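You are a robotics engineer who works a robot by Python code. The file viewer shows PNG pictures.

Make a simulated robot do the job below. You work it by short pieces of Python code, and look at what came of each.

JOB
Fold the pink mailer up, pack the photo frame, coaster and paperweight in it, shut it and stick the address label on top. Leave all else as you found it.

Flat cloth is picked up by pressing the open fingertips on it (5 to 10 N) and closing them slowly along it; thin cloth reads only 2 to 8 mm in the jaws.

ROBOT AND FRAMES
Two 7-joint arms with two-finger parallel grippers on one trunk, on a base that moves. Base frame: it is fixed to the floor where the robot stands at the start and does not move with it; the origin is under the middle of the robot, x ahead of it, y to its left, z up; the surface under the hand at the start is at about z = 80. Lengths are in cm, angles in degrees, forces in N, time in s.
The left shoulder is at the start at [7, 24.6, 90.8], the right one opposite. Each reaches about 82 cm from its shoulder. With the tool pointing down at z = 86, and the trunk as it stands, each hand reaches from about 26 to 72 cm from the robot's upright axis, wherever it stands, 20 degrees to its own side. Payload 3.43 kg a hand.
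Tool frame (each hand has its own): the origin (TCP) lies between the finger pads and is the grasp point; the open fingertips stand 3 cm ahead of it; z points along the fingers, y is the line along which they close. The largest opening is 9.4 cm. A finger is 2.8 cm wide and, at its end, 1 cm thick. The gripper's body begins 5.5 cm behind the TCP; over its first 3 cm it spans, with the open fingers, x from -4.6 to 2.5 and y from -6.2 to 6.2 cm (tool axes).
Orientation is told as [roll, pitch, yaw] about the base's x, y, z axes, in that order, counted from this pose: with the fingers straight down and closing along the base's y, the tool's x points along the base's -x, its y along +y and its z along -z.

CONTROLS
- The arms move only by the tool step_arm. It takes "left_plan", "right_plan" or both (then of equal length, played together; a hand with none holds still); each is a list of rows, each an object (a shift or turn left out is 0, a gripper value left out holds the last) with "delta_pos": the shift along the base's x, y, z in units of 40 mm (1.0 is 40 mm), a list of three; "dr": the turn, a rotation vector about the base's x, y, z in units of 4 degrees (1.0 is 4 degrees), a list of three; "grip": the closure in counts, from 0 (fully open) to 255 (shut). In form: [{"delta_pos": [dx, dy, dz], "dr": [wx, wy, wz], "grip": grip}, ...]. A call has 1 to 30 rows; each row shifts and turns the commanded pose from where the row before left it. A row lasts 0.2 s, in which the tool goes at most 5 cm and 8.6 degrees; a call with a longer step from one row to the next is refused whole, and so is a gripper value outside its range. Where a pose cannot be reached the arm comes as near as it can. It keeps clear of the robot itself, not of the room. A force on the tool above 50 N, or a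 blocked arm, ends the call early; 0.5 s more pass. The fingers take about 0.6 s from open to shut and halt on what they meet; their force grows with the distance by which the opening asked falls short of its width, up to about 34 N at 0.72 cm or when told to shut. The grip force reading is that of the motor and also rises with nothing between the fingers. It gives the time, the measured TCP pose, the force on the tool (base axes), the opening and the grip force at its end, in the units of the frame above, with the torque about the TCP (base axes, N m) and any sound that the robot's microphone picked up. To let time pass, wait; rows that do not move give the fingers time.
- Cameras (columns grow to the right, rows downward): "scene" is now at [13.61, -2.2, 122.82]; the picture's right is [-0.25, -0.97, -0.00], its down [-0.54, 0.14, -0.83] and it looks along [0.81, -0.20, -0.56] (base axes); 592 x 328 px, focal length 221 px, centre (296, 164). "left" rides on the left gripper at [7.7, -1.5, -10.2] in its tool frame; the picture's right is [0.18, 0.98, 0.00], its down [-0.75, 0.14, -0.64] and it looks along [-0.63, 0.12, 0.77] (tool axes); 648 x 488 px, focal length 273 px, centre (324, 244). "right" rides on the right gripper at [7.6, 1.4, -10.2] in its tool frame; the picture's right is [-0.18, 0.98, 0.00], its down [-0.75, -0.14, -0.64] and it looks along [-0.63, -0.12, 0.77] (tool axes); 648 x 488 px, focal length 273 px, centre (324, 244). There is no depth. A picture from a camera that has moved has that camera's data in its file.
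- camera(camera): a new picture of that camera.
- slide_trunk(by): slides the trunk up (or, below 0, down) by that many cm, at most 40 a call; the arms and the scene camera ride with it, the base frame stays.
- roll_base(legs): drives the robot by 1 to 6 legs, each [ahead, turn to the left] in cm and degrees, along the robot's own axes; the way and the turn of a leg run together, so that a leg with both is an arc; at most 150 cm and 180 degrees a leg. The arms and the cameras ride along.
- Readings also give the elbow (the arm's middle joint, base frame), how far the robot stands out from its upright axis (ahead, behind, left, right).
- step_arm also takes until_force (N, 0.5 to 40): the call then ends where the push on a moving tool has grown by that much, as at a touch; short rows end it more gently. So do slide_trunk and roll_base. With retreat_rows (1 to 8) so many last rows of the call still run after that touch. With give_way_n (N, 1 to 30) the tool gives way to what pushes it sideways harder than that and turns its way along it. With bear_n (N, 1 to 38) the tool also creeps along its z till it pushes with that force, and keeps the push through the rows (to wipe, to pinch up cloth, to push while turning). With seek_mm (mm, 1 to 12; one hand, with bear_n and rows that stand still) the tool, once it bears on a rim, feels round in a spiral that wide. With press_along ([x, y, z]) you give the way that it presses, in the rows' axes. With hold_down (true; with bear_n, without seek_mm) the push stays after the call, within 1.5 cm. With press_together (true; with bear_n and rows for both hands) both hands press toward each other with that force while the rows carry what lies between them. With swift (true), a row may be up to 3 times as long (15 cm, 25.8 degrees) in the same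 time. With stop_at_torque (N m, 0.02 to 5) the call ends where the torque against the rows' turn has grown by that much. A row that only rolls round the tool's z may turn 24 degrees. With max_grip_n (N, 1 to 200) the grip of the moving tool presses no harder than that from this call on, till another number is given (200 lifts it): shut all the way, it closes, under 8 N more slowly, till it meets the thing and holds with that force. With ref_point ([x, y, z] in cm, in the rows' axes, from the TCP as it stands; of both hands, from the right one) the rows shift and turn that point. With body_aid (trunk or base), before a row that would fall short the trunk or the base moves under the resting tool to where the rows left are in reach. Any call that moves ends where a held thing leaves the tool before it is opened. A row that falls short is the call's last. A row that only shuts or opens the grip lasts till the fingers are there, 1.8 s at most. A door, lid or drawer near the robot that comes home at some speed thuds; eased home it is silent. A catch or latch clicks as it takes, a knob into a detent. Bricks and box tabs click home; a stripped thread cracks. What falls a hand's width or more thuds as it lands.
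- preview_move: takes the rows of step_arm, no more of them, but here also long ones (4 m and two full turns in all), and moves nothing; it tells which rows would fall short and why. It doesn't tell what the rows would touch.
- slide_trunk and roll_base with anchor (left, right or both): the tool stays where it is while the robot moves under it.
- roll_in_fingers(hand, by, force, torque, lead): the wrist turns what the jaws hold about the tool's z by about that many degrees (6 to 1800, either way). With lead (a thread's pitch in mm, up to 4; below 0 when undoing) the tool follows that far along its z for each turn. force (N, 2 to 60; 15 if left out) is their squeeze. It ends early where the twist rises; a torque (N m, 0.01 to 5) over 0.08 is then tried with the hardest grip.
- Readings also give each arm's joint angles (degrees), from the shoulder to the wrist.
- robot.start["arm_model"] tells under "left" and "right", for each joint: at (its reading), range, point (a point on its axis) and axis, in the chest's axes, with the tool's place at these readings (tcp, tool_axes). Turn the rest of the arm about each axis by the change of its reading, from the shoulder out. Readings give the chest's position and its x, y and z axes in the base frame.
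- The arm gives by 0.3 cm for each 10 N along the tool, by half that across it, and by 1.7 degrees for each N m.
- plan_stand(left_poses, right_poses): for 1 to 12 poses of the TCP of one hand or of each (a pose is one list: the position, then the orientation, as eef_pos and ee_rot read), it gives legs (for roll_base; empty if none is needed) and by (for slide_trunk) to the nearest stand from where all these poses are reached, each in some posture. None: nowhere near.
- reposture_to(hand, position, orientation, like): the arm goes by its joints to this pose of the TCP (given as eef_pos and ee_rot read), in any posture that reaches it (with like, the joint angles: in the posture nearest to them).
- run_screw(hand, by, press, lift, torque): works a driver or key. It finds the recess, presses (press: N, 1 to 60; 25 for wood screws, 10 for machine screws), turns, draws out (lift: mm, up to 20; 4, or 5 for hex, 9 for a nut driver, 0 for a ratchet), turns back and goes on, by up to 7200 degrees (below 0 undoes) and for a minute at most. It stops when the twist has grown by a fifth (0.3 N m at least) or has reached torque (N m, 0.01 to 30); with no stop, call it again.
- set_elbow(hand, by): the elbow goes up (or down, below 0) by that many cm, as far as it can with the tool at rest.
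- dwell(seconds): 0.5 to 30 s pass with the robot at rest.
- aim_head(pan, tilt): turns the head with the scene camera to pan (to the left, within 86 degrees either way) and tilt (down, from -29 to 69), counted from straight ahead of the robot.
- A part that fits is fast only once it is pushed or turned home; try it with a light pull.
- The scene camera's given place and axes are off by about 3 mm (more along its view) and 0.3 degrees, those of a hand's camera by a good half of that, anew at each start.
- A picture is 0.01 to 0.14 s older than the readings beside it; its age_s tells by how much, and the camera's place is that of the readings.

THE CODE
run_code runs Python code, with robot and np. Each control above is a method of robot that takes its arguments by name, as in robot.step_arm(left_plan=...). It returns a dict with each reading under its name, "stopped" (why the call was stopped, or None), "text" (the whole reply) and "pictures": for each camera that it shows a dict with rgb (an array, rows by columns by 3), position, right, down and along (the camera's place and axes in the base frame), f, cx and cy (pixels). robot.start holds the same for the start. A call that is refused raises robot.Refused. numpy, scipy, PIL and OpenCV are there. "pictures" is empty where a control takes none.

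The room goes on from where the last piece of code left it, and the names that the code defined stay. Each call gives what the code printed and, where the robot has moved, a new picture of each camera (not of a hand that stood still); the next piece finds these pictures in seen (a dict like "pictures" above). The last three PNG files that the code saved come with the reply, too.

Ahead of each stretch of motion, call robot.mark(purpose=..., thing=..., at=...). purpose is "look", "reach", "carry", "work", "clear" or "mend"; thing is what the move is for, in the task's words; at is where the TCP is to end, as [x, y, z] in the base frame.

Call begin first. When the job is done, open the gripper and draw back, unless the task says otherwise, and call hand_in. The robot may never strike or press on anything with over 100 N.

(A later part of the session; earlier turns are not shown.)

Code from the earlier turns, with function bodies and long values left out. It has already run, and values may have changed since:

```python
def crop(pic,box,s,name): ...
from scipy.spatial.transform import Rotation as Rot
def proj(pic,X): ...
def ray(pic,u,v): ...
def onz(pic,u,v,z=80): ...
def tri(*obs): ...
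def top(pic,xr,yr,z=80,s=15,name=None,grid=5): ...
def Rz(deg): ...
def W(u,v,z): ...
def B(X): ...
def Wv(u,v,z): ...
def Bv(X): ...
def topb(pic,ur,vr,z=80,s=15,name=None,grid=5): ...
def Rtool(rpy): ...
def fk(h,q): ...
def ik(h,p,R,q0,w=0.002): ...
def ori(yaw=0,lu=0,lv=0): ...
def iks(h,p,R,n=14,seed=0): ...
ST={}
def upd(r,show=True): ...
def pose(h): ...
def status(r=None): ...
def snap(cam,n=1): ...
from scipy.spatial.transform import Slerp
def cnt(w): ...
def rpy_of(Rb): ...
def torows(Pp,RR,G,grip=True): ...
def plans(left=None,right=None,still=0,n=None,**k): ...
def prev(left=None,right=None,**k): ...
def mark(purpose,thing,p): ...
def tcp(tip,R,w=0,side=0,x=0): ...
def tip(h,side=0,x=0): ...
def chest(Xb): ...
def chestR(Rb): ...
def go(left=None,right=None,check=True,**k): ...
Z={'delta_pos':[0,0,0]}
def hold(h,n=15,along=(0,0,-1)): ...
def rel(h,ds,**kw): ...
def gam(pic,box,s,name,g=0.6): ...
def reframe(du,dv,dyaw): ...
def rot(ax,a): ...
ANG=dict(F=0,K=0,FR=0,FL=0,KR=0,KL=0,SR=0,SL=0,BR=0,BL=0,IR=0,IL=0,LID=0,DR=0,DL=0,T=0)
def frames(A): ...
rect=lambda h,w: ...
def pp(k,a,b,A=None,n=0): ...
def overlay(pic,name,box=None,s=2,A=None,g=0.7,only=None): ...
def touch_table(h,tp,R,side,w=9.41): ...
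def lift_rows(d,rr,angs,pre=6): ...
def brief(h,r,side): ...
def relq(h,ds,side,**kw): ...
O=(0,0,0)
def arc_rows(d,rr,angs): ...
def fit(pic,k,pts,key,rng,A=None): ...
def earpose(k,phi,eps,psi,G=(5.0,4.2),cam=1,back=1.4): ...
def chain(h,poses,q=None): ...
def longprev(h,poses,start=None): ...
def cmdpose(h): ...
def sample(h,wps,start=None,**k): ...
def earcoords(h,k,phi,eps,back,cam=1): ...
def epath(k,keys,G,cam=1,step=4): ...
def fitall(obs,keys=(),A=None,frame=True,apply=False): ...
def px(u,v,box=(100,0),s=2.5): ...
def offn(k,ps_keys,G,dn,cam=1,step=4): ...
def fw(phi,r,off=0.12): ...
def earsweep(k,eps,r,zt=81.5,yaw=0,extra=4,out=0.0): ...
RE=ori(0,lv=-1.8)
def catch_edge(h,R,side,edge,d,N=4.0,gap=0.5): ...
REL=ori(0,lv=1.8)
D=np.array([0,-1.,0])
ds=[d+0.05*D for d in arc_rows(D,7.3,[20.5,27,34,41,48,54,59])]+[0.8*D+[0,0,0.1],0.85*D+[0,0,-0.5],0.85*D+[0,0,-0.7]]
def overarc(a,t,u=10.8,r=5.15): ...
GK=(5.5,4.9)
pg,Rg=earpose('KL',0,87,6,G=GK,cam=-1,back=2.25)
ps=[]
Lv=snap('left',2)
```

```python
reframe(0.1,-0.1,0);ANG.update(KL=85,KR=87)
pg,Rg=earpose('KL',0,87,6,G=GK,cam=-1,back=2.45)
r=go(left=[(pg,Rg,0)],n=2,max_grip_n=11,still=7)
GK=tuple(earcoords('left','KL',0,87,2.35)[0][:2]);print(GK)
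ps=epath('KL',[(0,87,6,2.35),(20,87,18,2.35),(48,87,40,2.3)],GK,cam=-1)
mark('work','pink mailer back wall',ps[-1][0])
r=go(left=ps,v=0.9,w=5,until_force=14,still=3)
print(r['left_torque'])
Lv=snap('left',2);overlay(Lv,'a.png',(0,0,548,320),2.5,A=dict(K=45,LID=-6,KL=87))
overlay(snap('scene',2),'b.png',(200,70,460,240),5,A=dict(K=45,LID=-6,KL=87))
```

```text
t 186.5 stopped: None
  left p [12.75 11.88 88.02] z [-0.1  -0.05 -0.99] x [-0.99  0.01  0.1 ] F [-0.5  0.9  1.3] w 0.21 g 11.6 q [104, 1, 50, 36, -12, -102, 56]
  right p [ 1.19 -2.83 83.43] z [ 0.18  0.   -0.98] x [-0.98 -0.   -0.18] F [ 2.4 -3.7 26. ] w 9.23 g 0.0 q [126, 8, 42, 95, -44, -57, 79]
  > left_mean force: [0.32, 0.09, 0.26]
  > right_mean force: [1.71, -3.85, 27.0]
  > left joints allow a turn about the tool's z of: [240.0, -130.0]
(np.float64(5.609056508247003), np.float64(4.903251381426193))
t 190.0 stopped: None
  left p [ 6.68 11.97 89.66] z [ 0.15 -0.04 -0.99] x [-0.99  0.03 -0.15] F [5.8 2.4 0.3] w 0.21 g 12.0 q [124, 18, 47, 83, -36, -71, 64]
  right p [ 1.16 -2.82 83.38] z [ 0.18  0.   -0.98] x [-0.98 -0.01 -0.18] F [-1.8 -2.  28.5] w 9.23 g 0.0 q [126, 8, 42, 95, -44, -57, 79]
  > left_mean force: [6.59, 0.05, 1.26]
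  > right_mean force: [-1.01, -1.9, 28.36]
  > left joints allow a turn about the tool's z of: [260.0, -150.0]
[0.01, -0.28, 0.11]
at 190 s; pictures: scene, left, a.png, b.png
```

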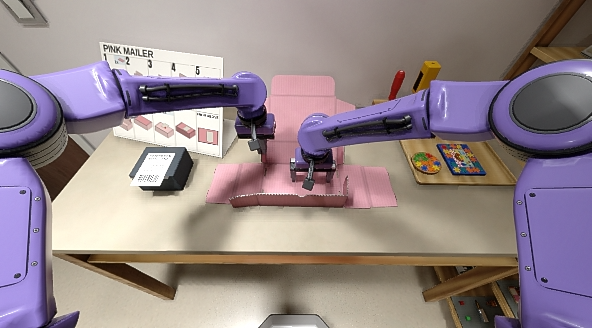

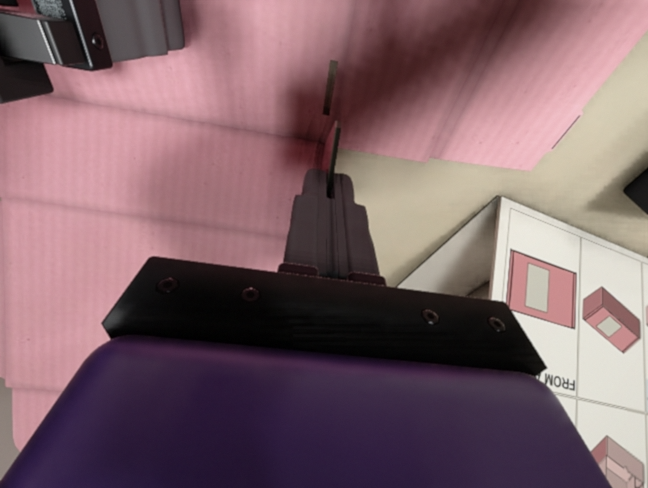

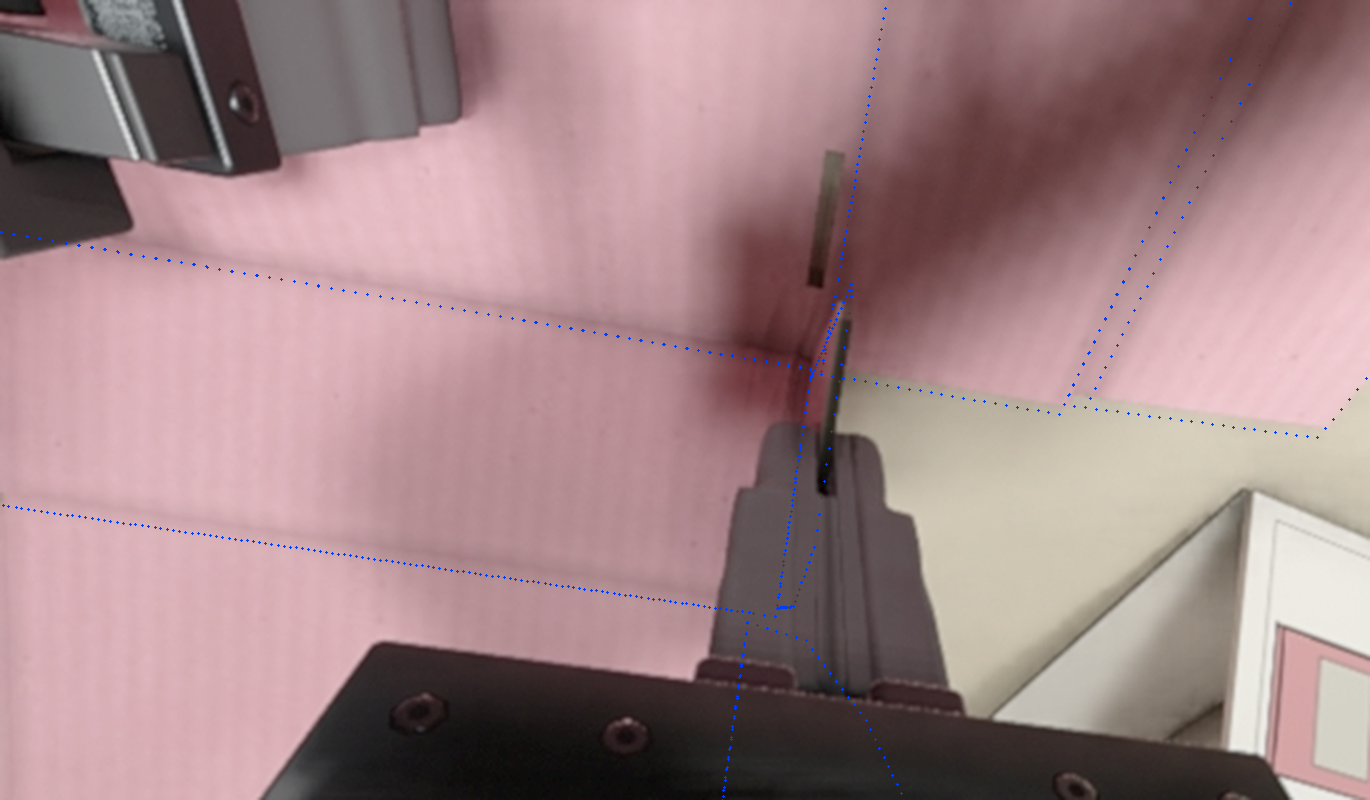

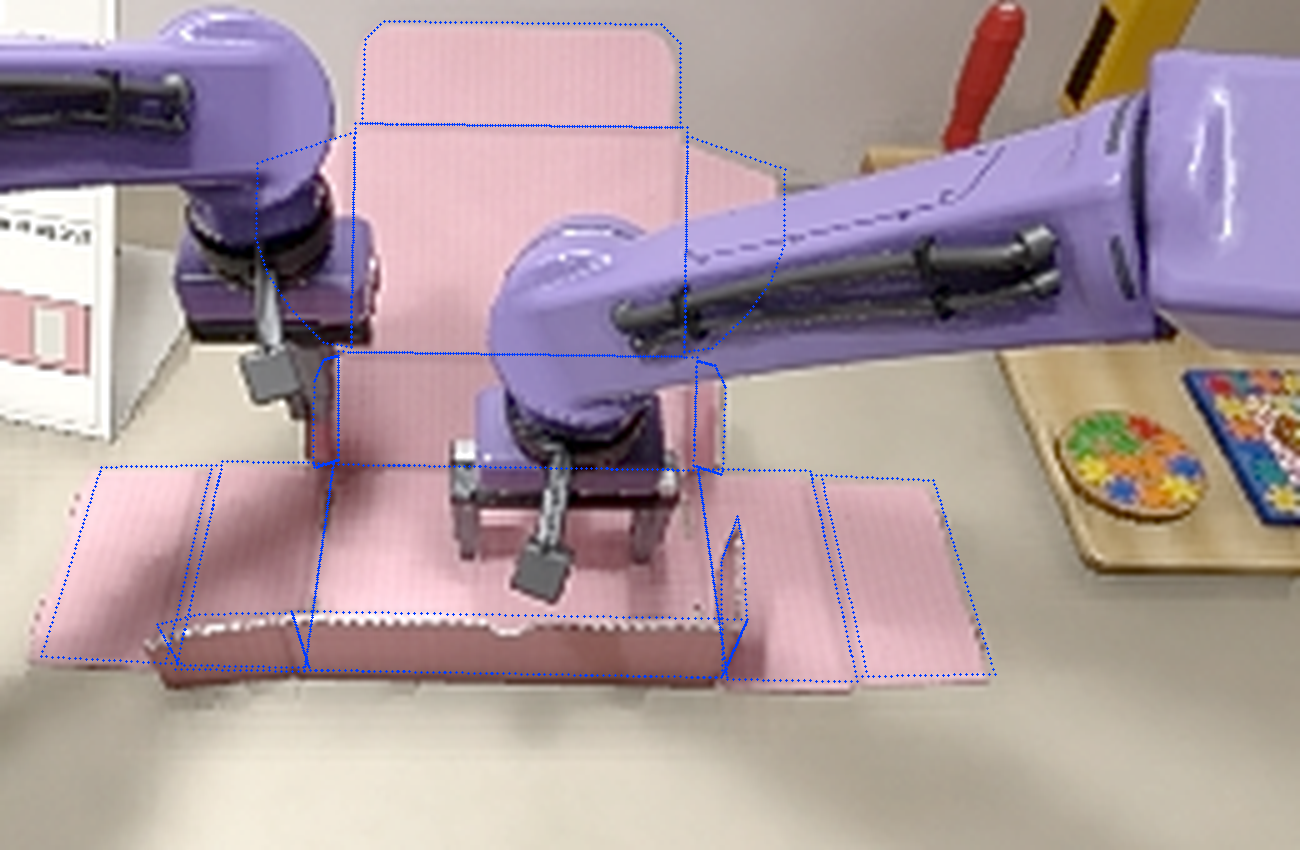

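```python
ps=epath('KL',[(48,87,40,2.3),(72,88,58,2.25),(92,89,70,2.25)],GK,cam=-1)
mark('work','pink mailer back wall',ps[-1][0])
r=go(left=ps,v=0.9,w=5,until_force=12,still=3)
print(r['left_torque'])
Lv=snap('left',2);overlay(Lv,'a.png',(0,0,548,320),2.5,A=dict(K=88,KL=89))
overlay(snap('scene',2),'b.png',(200,50,460,240),5,A=dict(K=88,KL=89))
overlay(snap('right',2),'c.png',(0,0,648,320),2.2,A=dict(K=88,KL=89))
```

```text
t 193.3 stopped: None
  left p [ 0.94 11.68 87.18] z [ 0.38 -0.01 -0.93] x [-0.93  0.02 -0.38] F [1.2 1.4 6. ] w 0.21 g 11.2 q [136, 17, 38, 109, -63, -48, 85]
  right p [ 1.15 -2.81 83.38] z [ 0.18  0.   -0.98] x [-0.98 -0.01 -0.18] F [ 1.2 -0.8 26.7] w 9.23 g 0.0 q [126, 8, 42, 95, -44, -56, 79]
  > left_mean force: [1.61, 0.35, 6.26]
  > right_mean force: [1.04, -2.2, 26.37]
  > left joints allow a turn about the tool's z of: [270.0, -140.0]
[0.03, -0.3, 0.07]
at 193 s; pictures: scene, left, a.png, b.png, c.png
```

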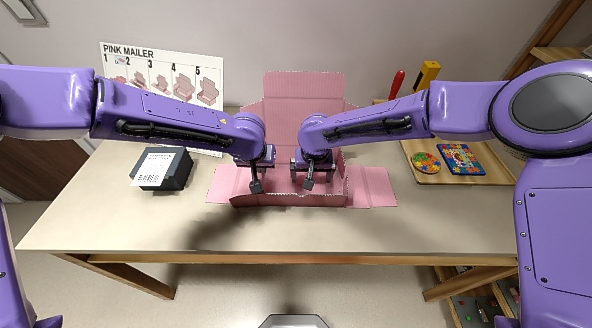

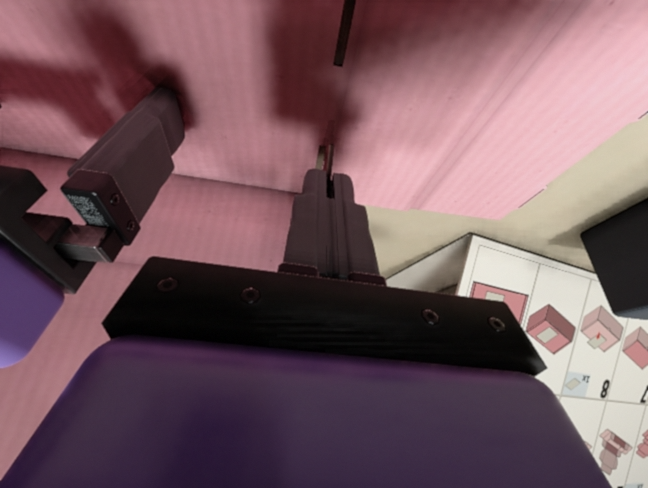

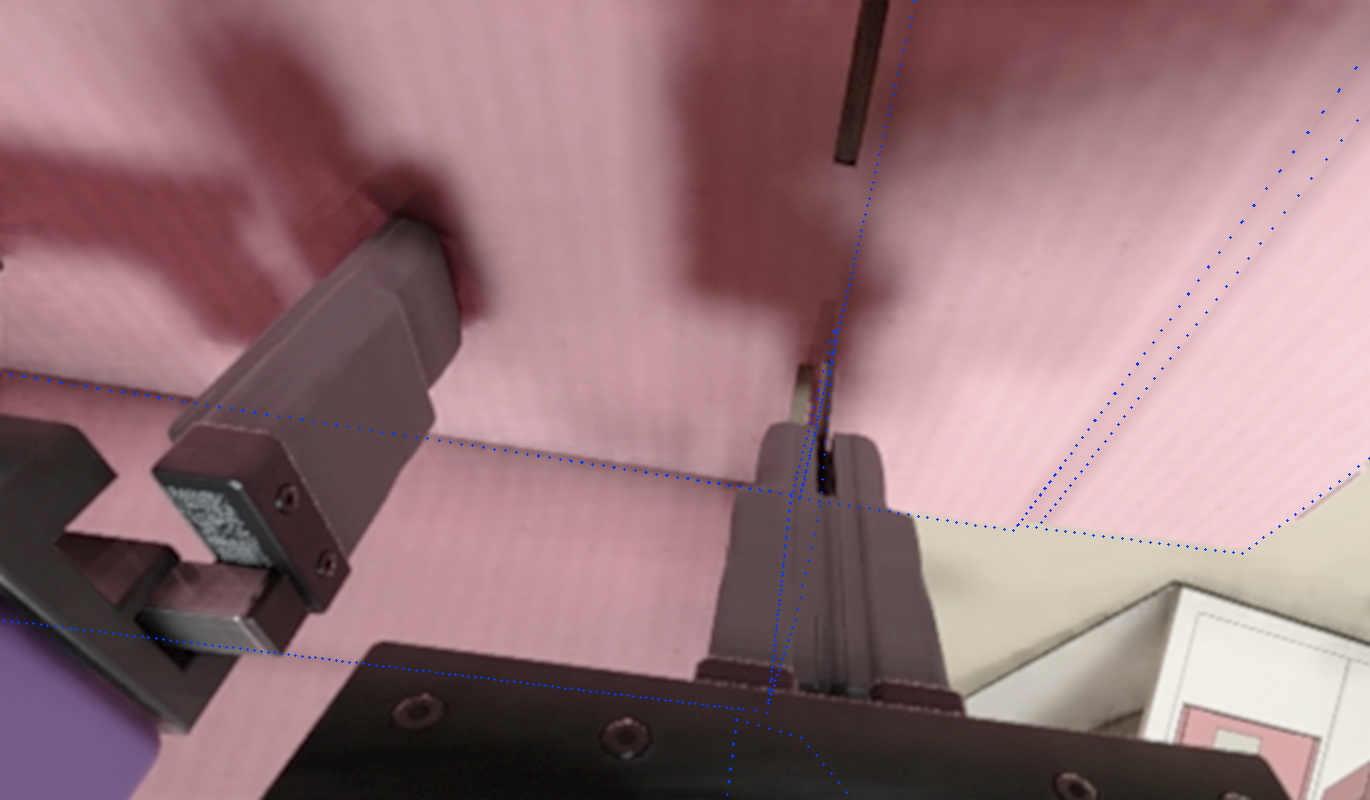

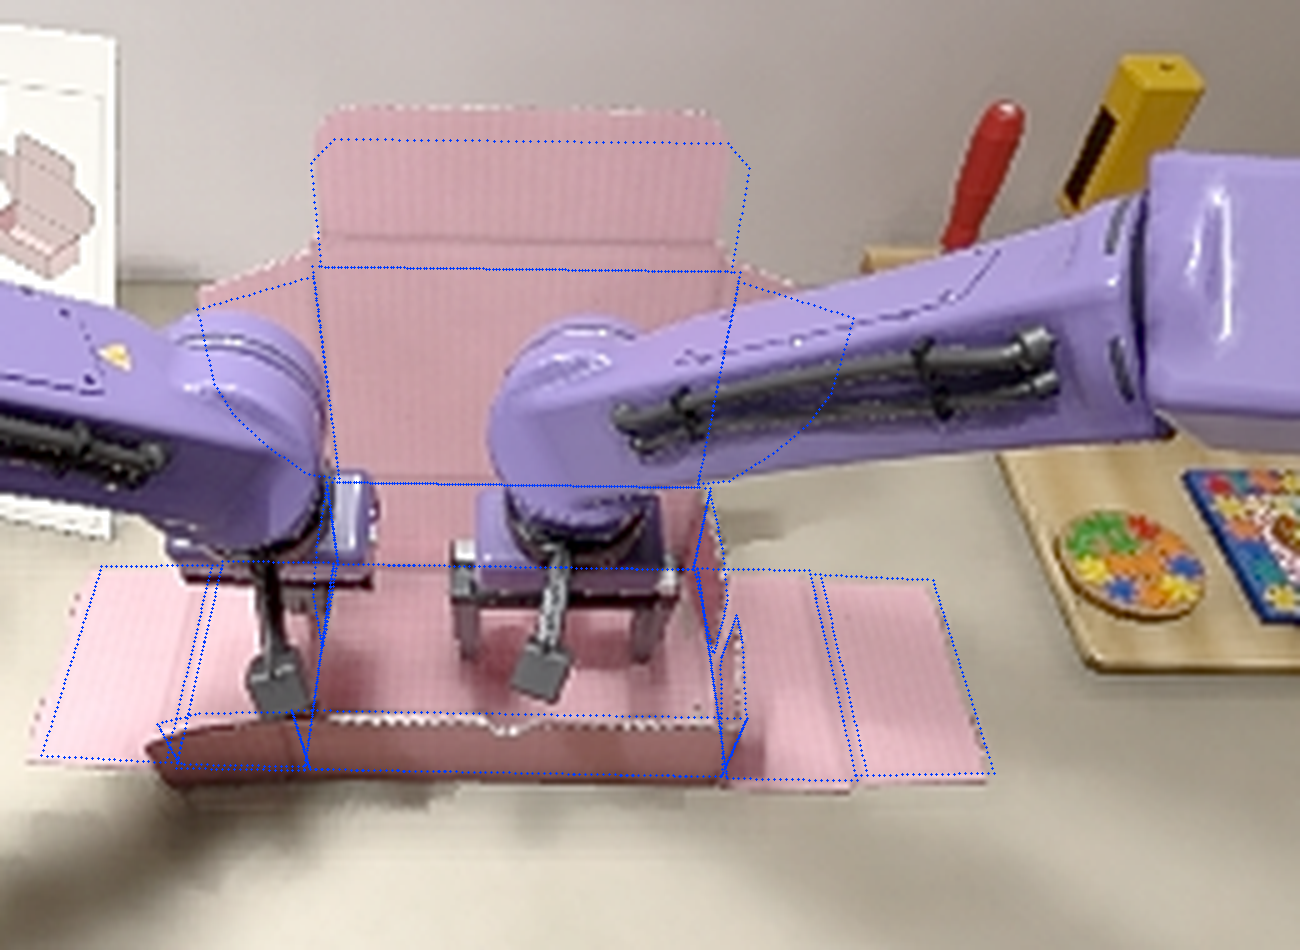

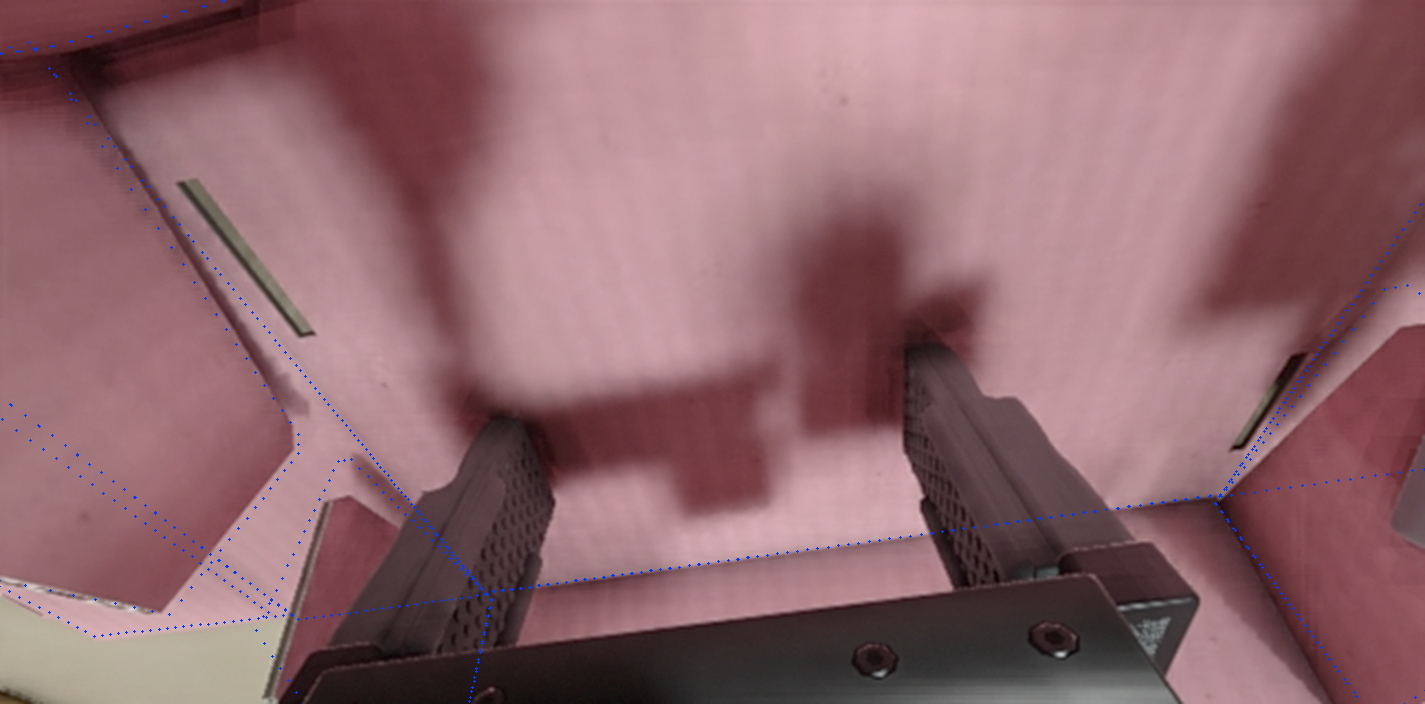

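```python
def rigid(h,point,axis,angs,start=None):
    p,R=start or cmdpose(h);c=np.array(point,float)
    return [(c+rot(axis,a)@(p-c),rot(axis,a)@R) for a in angs]
p,R=pose('left')
r=go(left=[(p,R,0)],n=1,max_grip_n=200,still=3,show=False);print(ST['left_finger_force'],Bv(r['left_mean force']))
ps=rigid('left',(7.5,0,80.15),(0,-1,0),[2,4,6,8,10,12])
mark('work','pink mailer back wall',ps[-1][0])
r=go(left=ps,v=0.3,w=1.5,until_force=9,still=3)
print(r['left_torque'])
Rv=snap('right',2)
overlay(snap('scene',2),'b.png',(200,50,460,240),5,A=dict(K=91,KL=89))
overlay(Rv,'c.png',(0,0,648,320),2.2,A=dict(K=91,KL=89))
```

```text
34.3 [2.62 0.95 3.57]
t 196.6 stopped: None
  left p [-0.38 11.75 85.67] z [ 0.55 -0.   -0.83] x [-0.83  0.01 -0.55] F [3.2 2.5 4.8] w 0.2 g 34.2 q [141, 10, 31, 119, -92, -38, 114]
  right p [ 1.15 -2.81 83.38] z [ 0.18  0.   -0.98] x [-0.98 -0.01 -0.18] F [ 0.7 -2.3 27.2] w 9.23 g 0.1 q [126, 8, 42, 95, -44, -57, 79]
  > left_mean force: [3.52, 0.88, 4.14]
  > right_mean force: [0.25, -1.86, 27.32]
  > left joints allow a turn about the tool's z of: [280.0, -60.0]
[0.02, 0.06, 0.23]
at 197 s; pictures: scene, left, b.png, c.png
```

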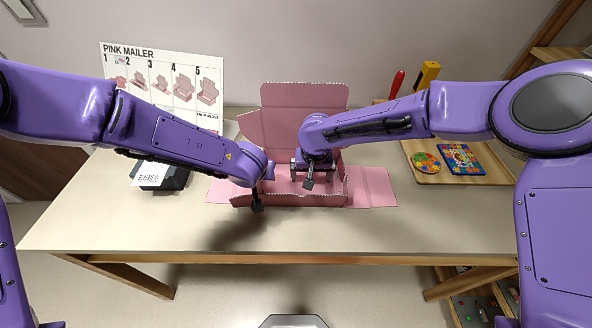

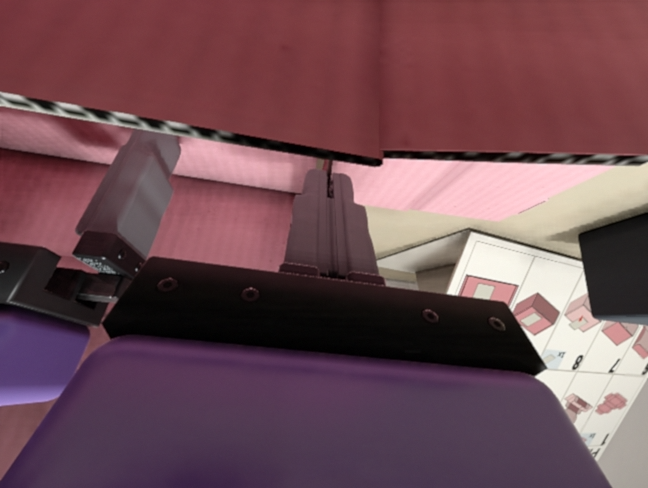

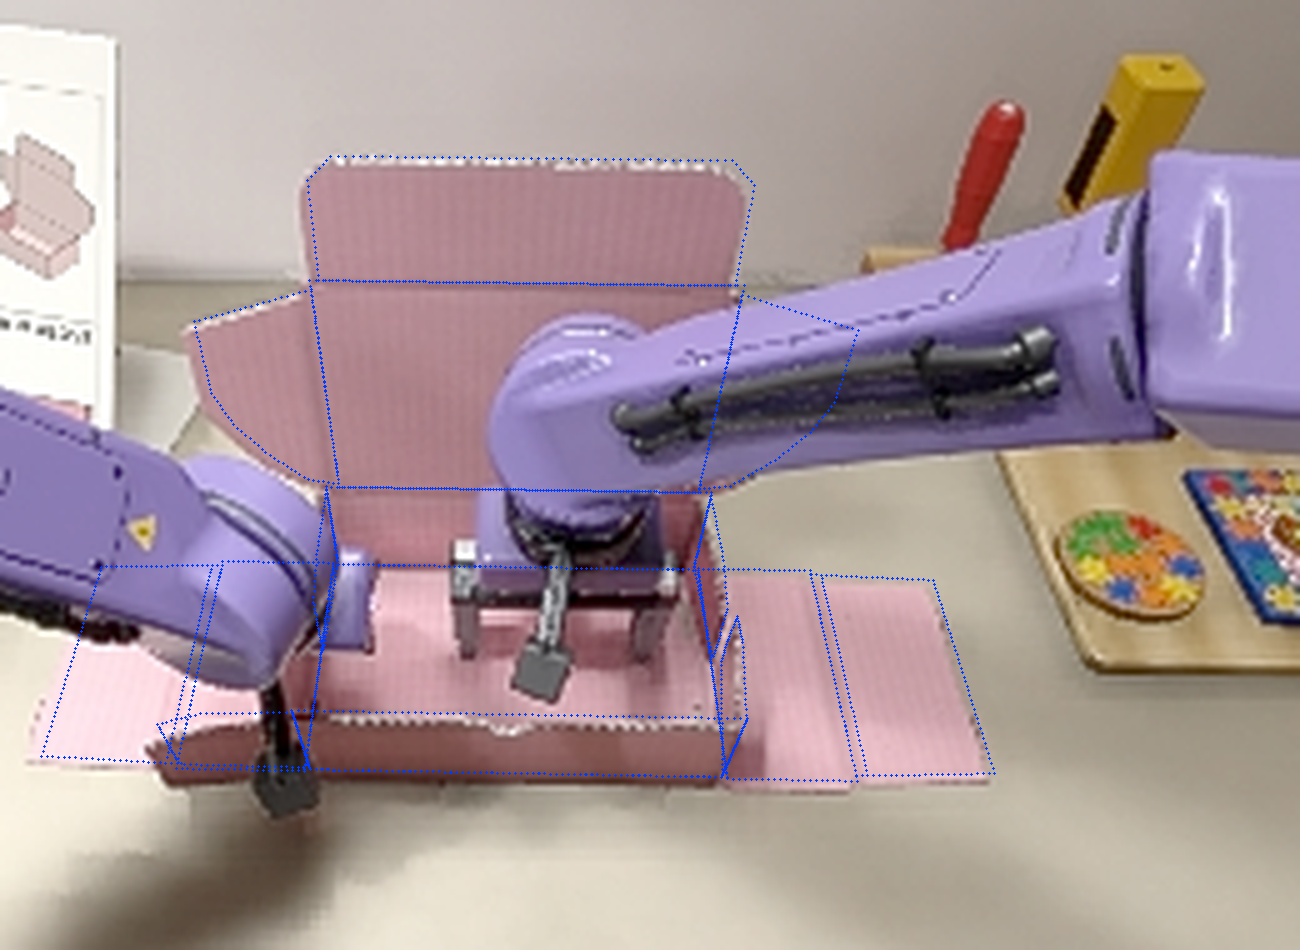

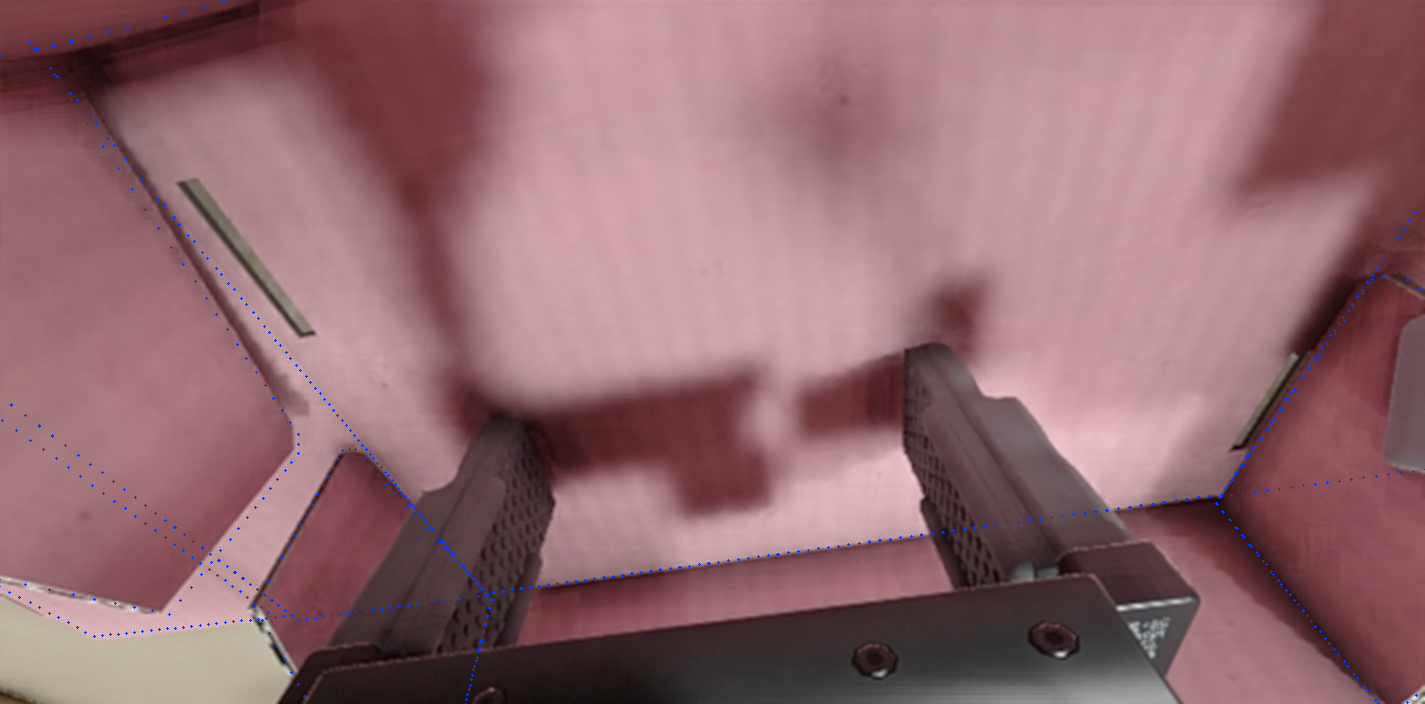

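```python
ANG.update(K=91,KL=89,KR=87)
r=upd(robot.step_arm(left_plan=[Z]*6,bear_n=16,hold_down=True,press_along=[0,0,-1]))
pr,Rr_=pose('right')
pS=tcp((0.0,-27.55,81.0),RE,9.41,-1)
mark('reach','pink mailer side wall',pS)
Rw=[(pr+[0,0,2],Rr_),(pr+[-0.5,-0.5,8.2],ori(0,lu=-7),9.41),(pr+[-0.8,-5,9],ori(0,lu=-5)),(pS+[0,2.5,8],ori(0,lu=-1,lv=-1.8)),(pS+[0,0,5],RE),(pS,RE)]
r=go(right=Rw,v=3,w=6,smooth=.3,still=2)
Rv=snap('right',2)
overlay(snap('scene',2),'b.png',(200,50,460,240),5)
overlay(Rv,'c.png',(0,0,648,320),2.2)
```

```text
t 198.0 stopped: None
  left p [-0.4  11.76 85.66] z [ 0.56 -0.   -0.83] x [-0.83  0.01 -0.56] F [ 3.6  0.6 14.4] w 0.2 g 33.6 q [141, 10, 31, 119, -93, -38, 114]
  right p [ 1.14 -2.81 83.38] z [ 0.18  0.   -0.98] x [-0.98 -0.01 -0.18] F [ 1.8 -0.7 25.9] w 9.23 g 0.0 q [126, 8, 42, 94, -44, -56, 79]
  > left_mean force: [4.5, 1.38, 13.89]
  > right_mean force: [1.61, -1.48, 25.95]
  > left joints allow a turn about the tool's z of: [290.0, -60.0]
t 201.7 stopped: None
  left p [-0.4  11.76 85.66] z [ 0.56 -0.01 -0.83] x [-0.83  0.02 -0.56] F [-0.7  1.8 15.3] w 0.2 g 33.4 q [142, 10, 31, 119, -93, -38, 115]
  right p [  0.13 -23.11  83.65] z [-0.    0.03 -1.  ] x [-1.    0.01  0.  ] F [ 0.3 -0.   0.1] w 9.23 g 0.3 q [130, 40, 33, 102, -42, -69, 58]
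  > left_mean force: [-0.42, 1.59, 16.06]
  > right_mean force: [0.22, 0.06, -0.03]
  > right joints allow a turn about the tool's z of: [180.0, -250.0]
at 202 s; pictures: scene, right, b.png, c.png
```

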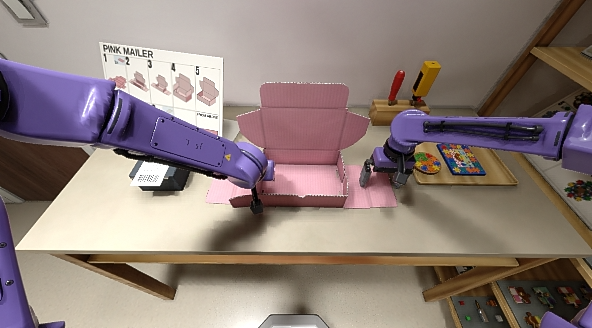

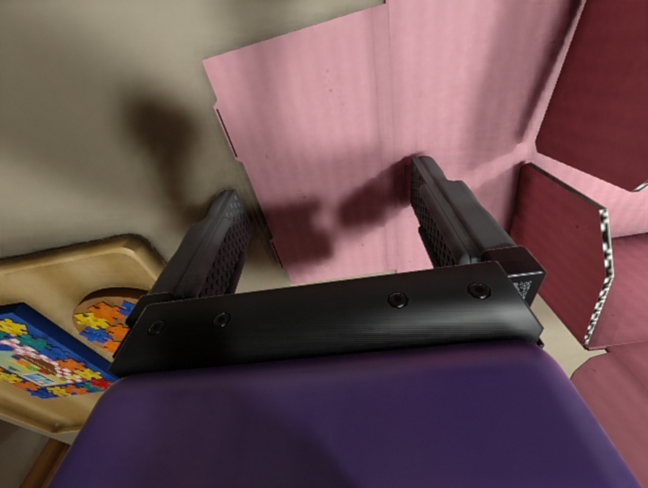

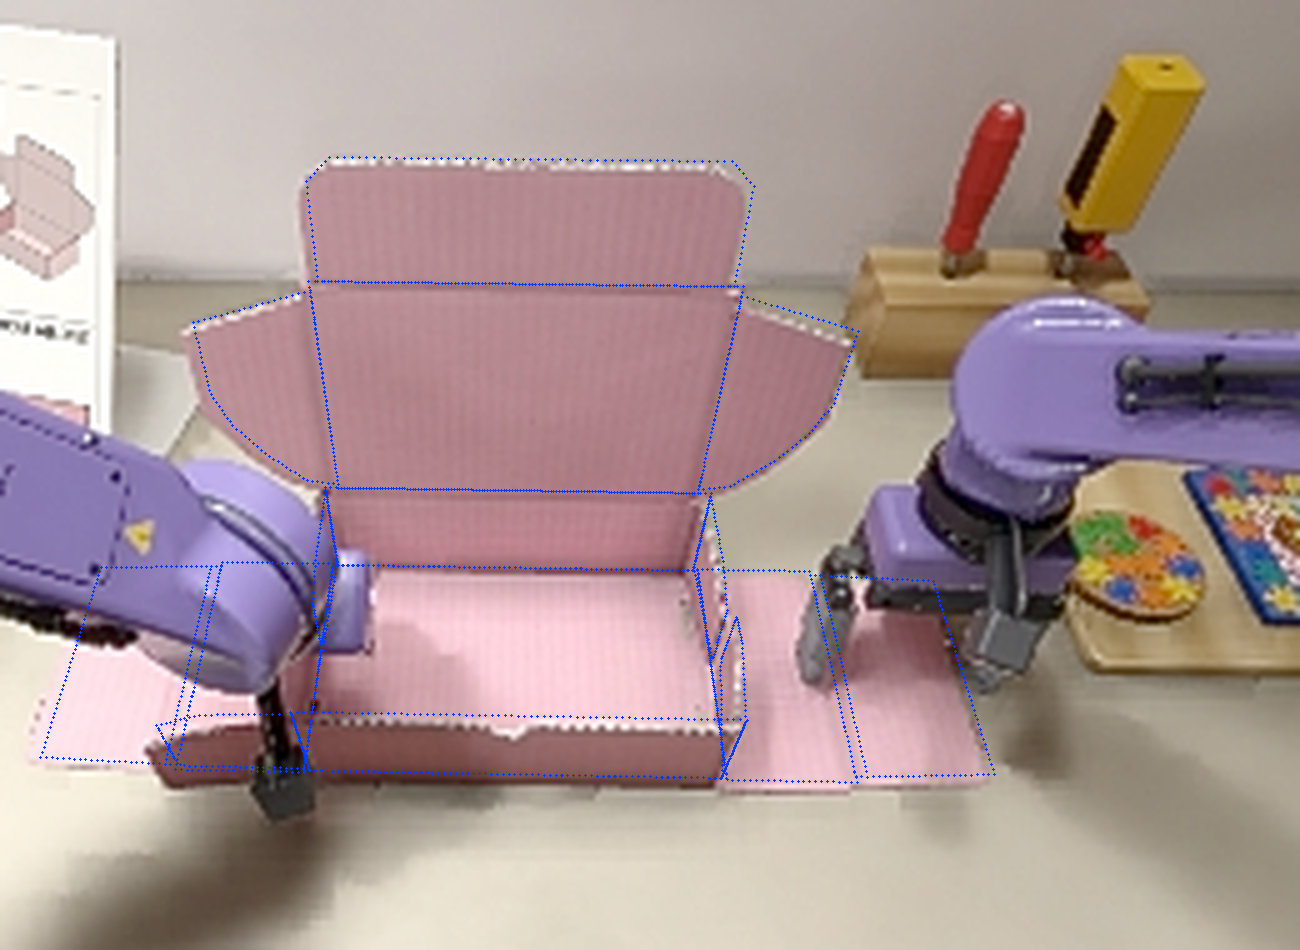

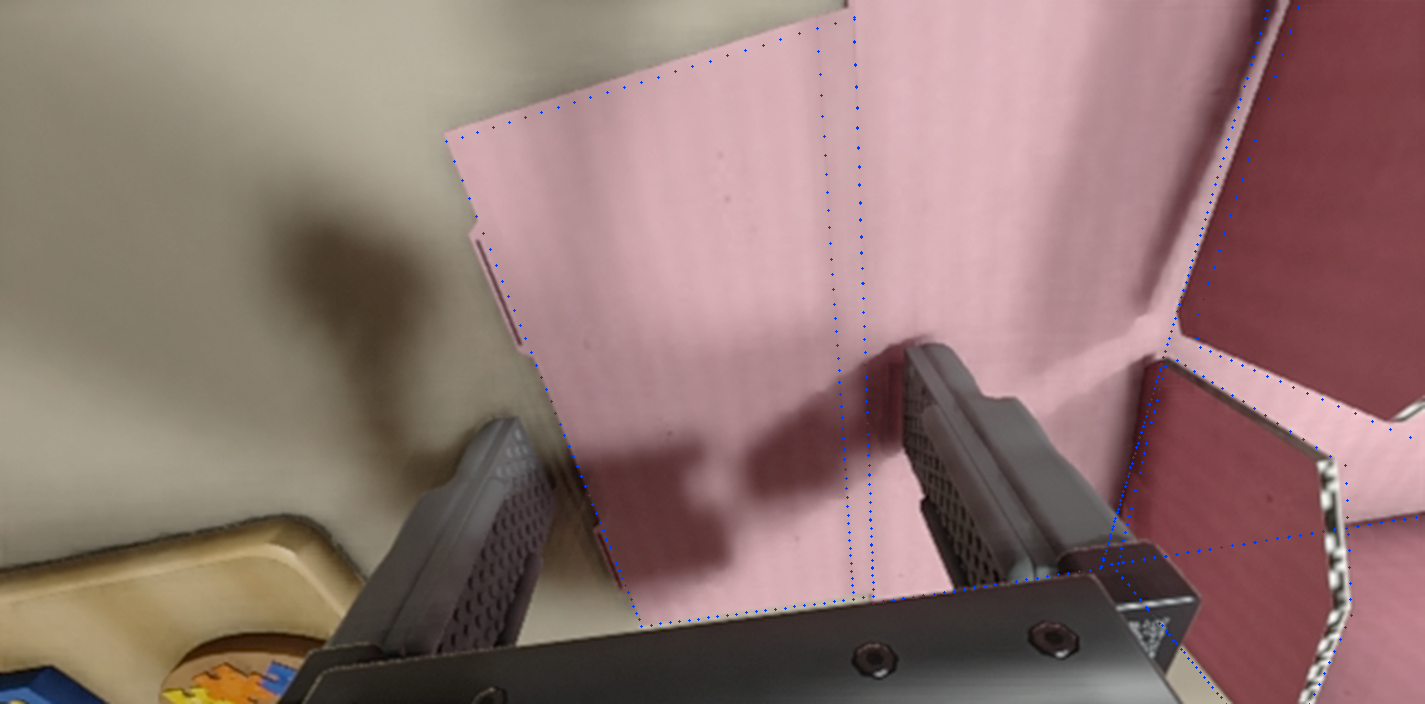

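```python
_tt=touch_table
def touch_table(h,tp,R,side,w=None): return _tt(h,tp,R,side,w=ST[h+'_gripper_width'])
mark('work','pink mailer side wall',tcp((0,-26.4,82.5),RE,9.3,-1))
r=catch_edge('right',RE,-1,(-0.1,-26.95),(0,1,0),N=4.2,gap=0.6)
D=np.array([0,1.,0])
ds=[np.array([0,0,0.12])]+[d+0.025*D for d in arc_rows(D,7.2,[0,2,5,9,14,20])]+[O]*3
r=relq('right',ds,-1)
print(Bv(r['left_mean force']),pose('left')[0])
overlay(snap('right',2),'a.png',(0,0,648,320),2.2,A=dict(IR=20))
```

```text
table [ -0.07 -27.56  80.03] True
t 205.6 tip [ -0.   -26.78  80.01] Fmean [ 0.24 -2.88  1.17] F [-0.64 -3.11  0.7 ] 
t 206.5 tip [ -0.01 -26.79  80.01] Fmean [ 0.47 -4.76  1.65] F [ 1.1  -4.98  1.2 ] 
t 208.4 tip [ -0.23 -26.35  82.58] Fmean [-1.1  -6.91  0.93] F [-1.23 -6.52  1.  ] 
[-0.51  3.32 15.86] [-0.4  11.76 85.65]
at 208 s; pictures: scene, right, a.png
```

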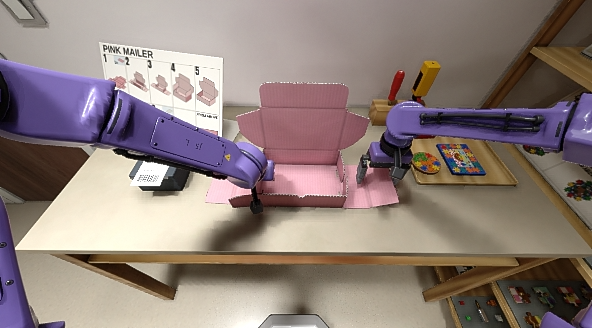

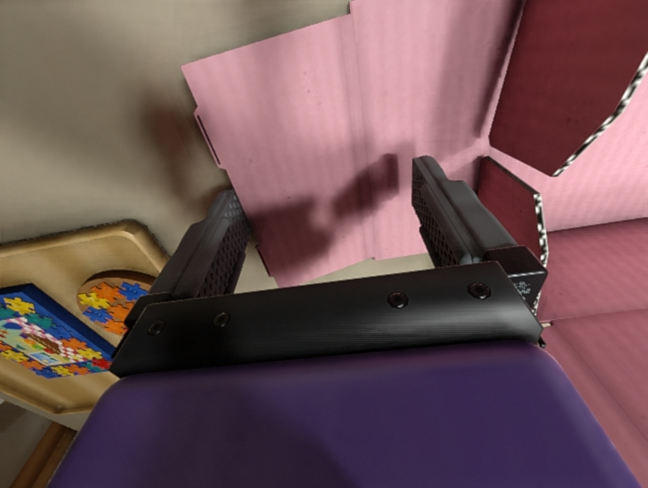

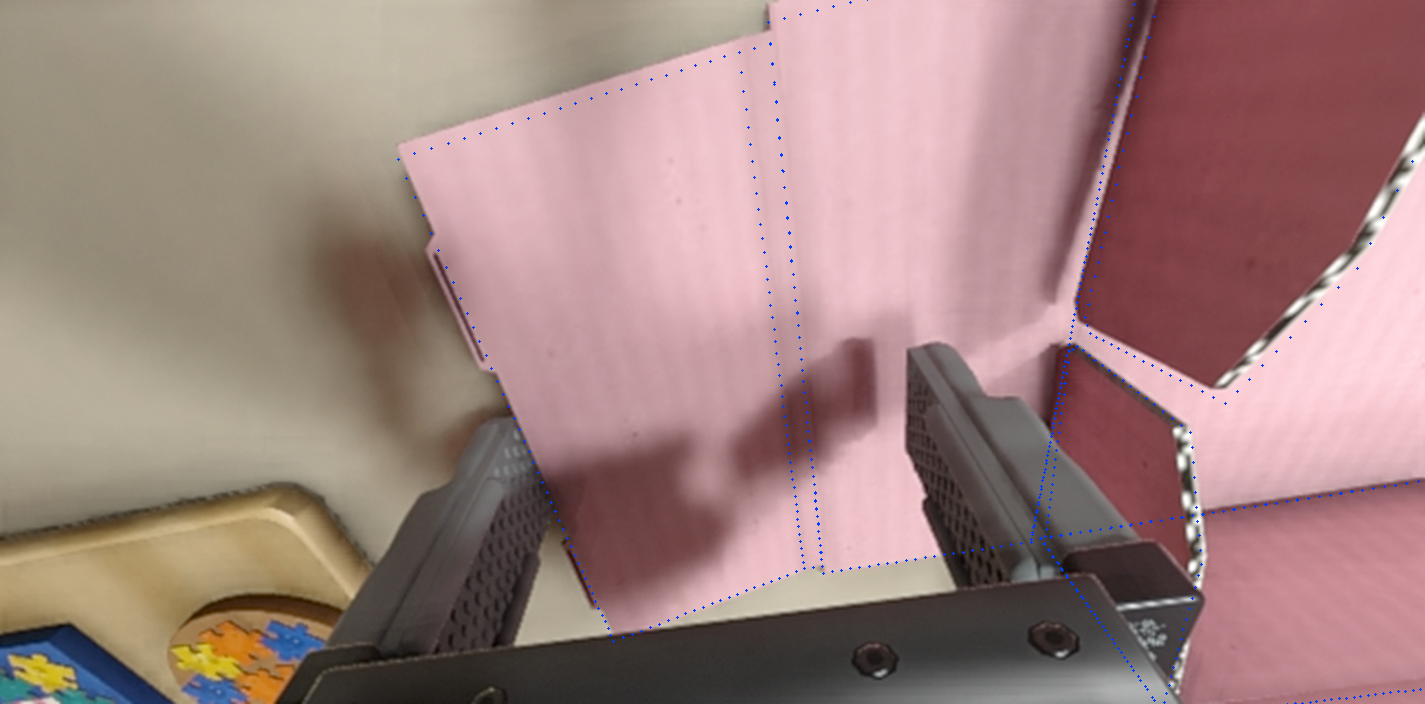

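```python
ds=[d+0.04*D for d in arc_rows(D,7.2,[20.5,27,34,41,48,54,59])]+[0.8*D+[0,0,0.2],0.9*D+[0,0,0.1],1.0*D,1.0*D+[0,0,0.1]]+[O]*2
mark('work','pink mailer side wall',tcp((0,-19.5,86.6),RE,9.3,-1))
r=relq('right',ds,-1)
Rv=snap('right',2)
overlay(Rv,'a.png',(0,0,648,320),2.2,A=dict(SR=18,BR=30,IR=45))
overlay(snap('scene',2),'b.png',(280,100,440,230),7,A=dict(SR=18,BR=30,IR=45))
```

```text
t 211.1 tip [ -0.24 -19.05  86.6 ] Fmean [-0.64 -1.52  0.27] F [ 0.84 -1.96 -0.1 ]
at 211 s; pictures: scene, right, a.png, b.png
```

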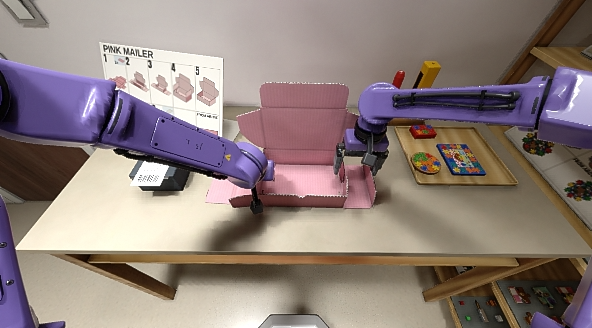

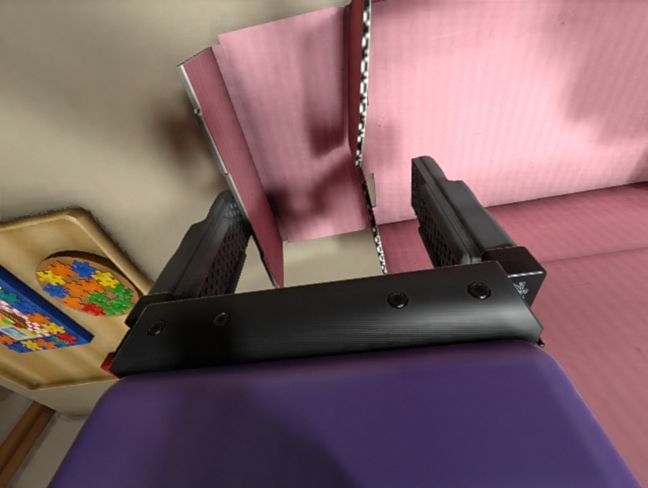

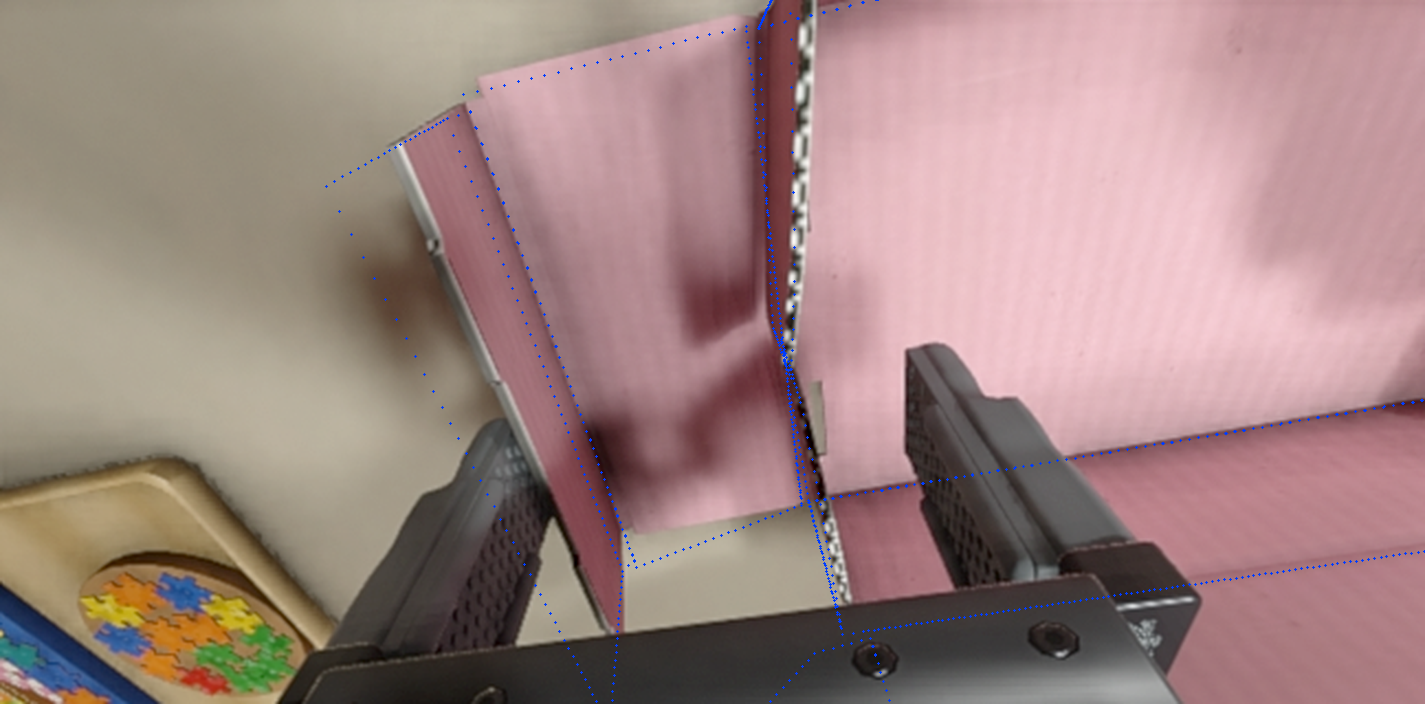

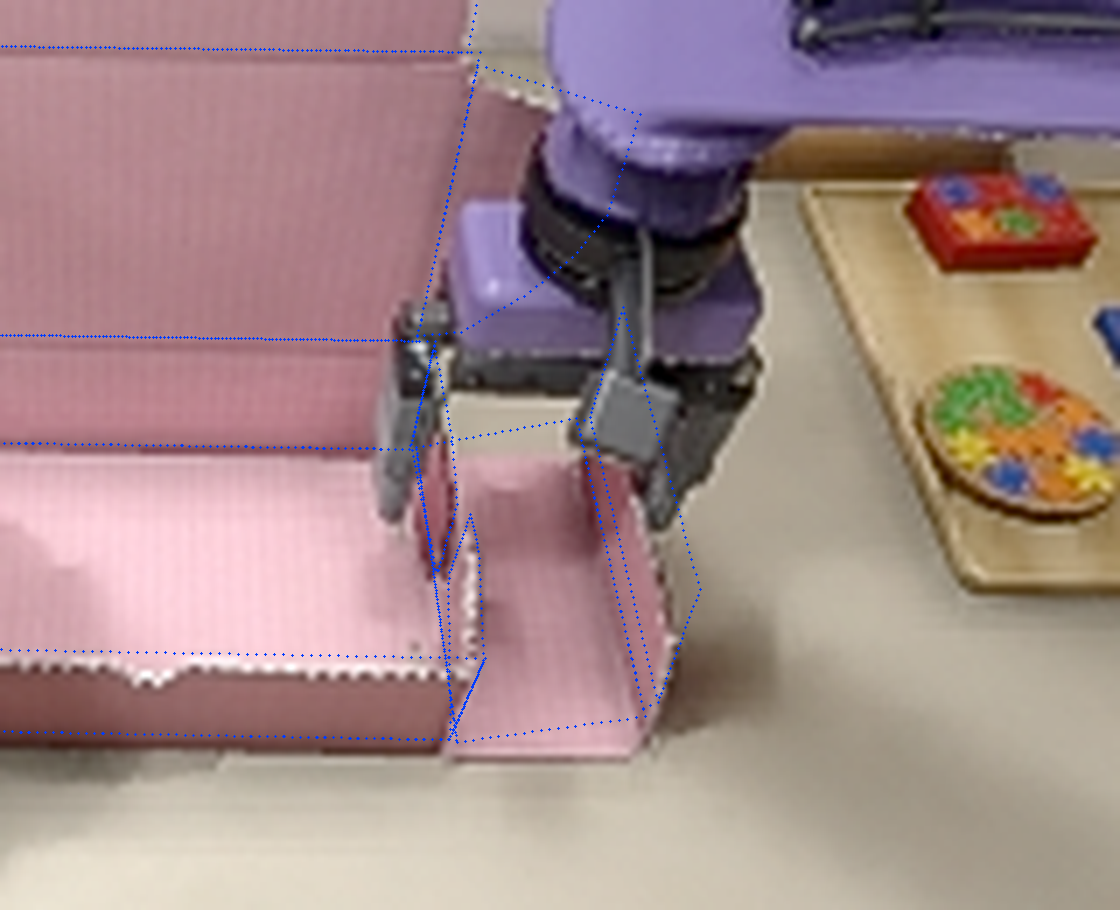

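```python
def q2(u,v): return (u/2.2,v/2.2)
obs=[(Rv,'SR',7.25,-7.7,*q2(477,77)),(Rv,'SR',7.25,7.7,*q2(636,534)),(Rv,'IR',7.15,-7.05,*q2(395,146)),(Rv,'IR',0,-7.35,*q2(464,104)),(Rv,'IR',7.15,-2.45,*q2(498,383)),(Rv,'base',5.55,-11.25,*q2(822,455)),(Rv,'base',2.45,-11.25,*q2(815,381)),(Rv,'SR',0,7.7,*q2(803,503))]
x=fitall(obs,['SR','BR','IR'],dict(SR=3,BR=30,IR=60))
gam(Rv,(160,0,420,300),4.5,'a.png',0.6)
print(ST['right_torque'],ST['left_contact_force'])
```

```text
du,dv,dyaw [-0.15  0.26 -0.19] {'SR': np.float64(2.9), 'BR': np.float64(-19.5), 'IR': np.float64(112.6)} res [ 1.1  1.7 -0.1  0.  -0.6 -0.7  0.3 -0.9  0.7  0.6 -1.9 -0.3 -1.5 -0.   1.8 -1. ]
[-0.05, 0.03, 0.02] [0.4, 1.3, 16.1]
at 211 s; pictures: a.png
```

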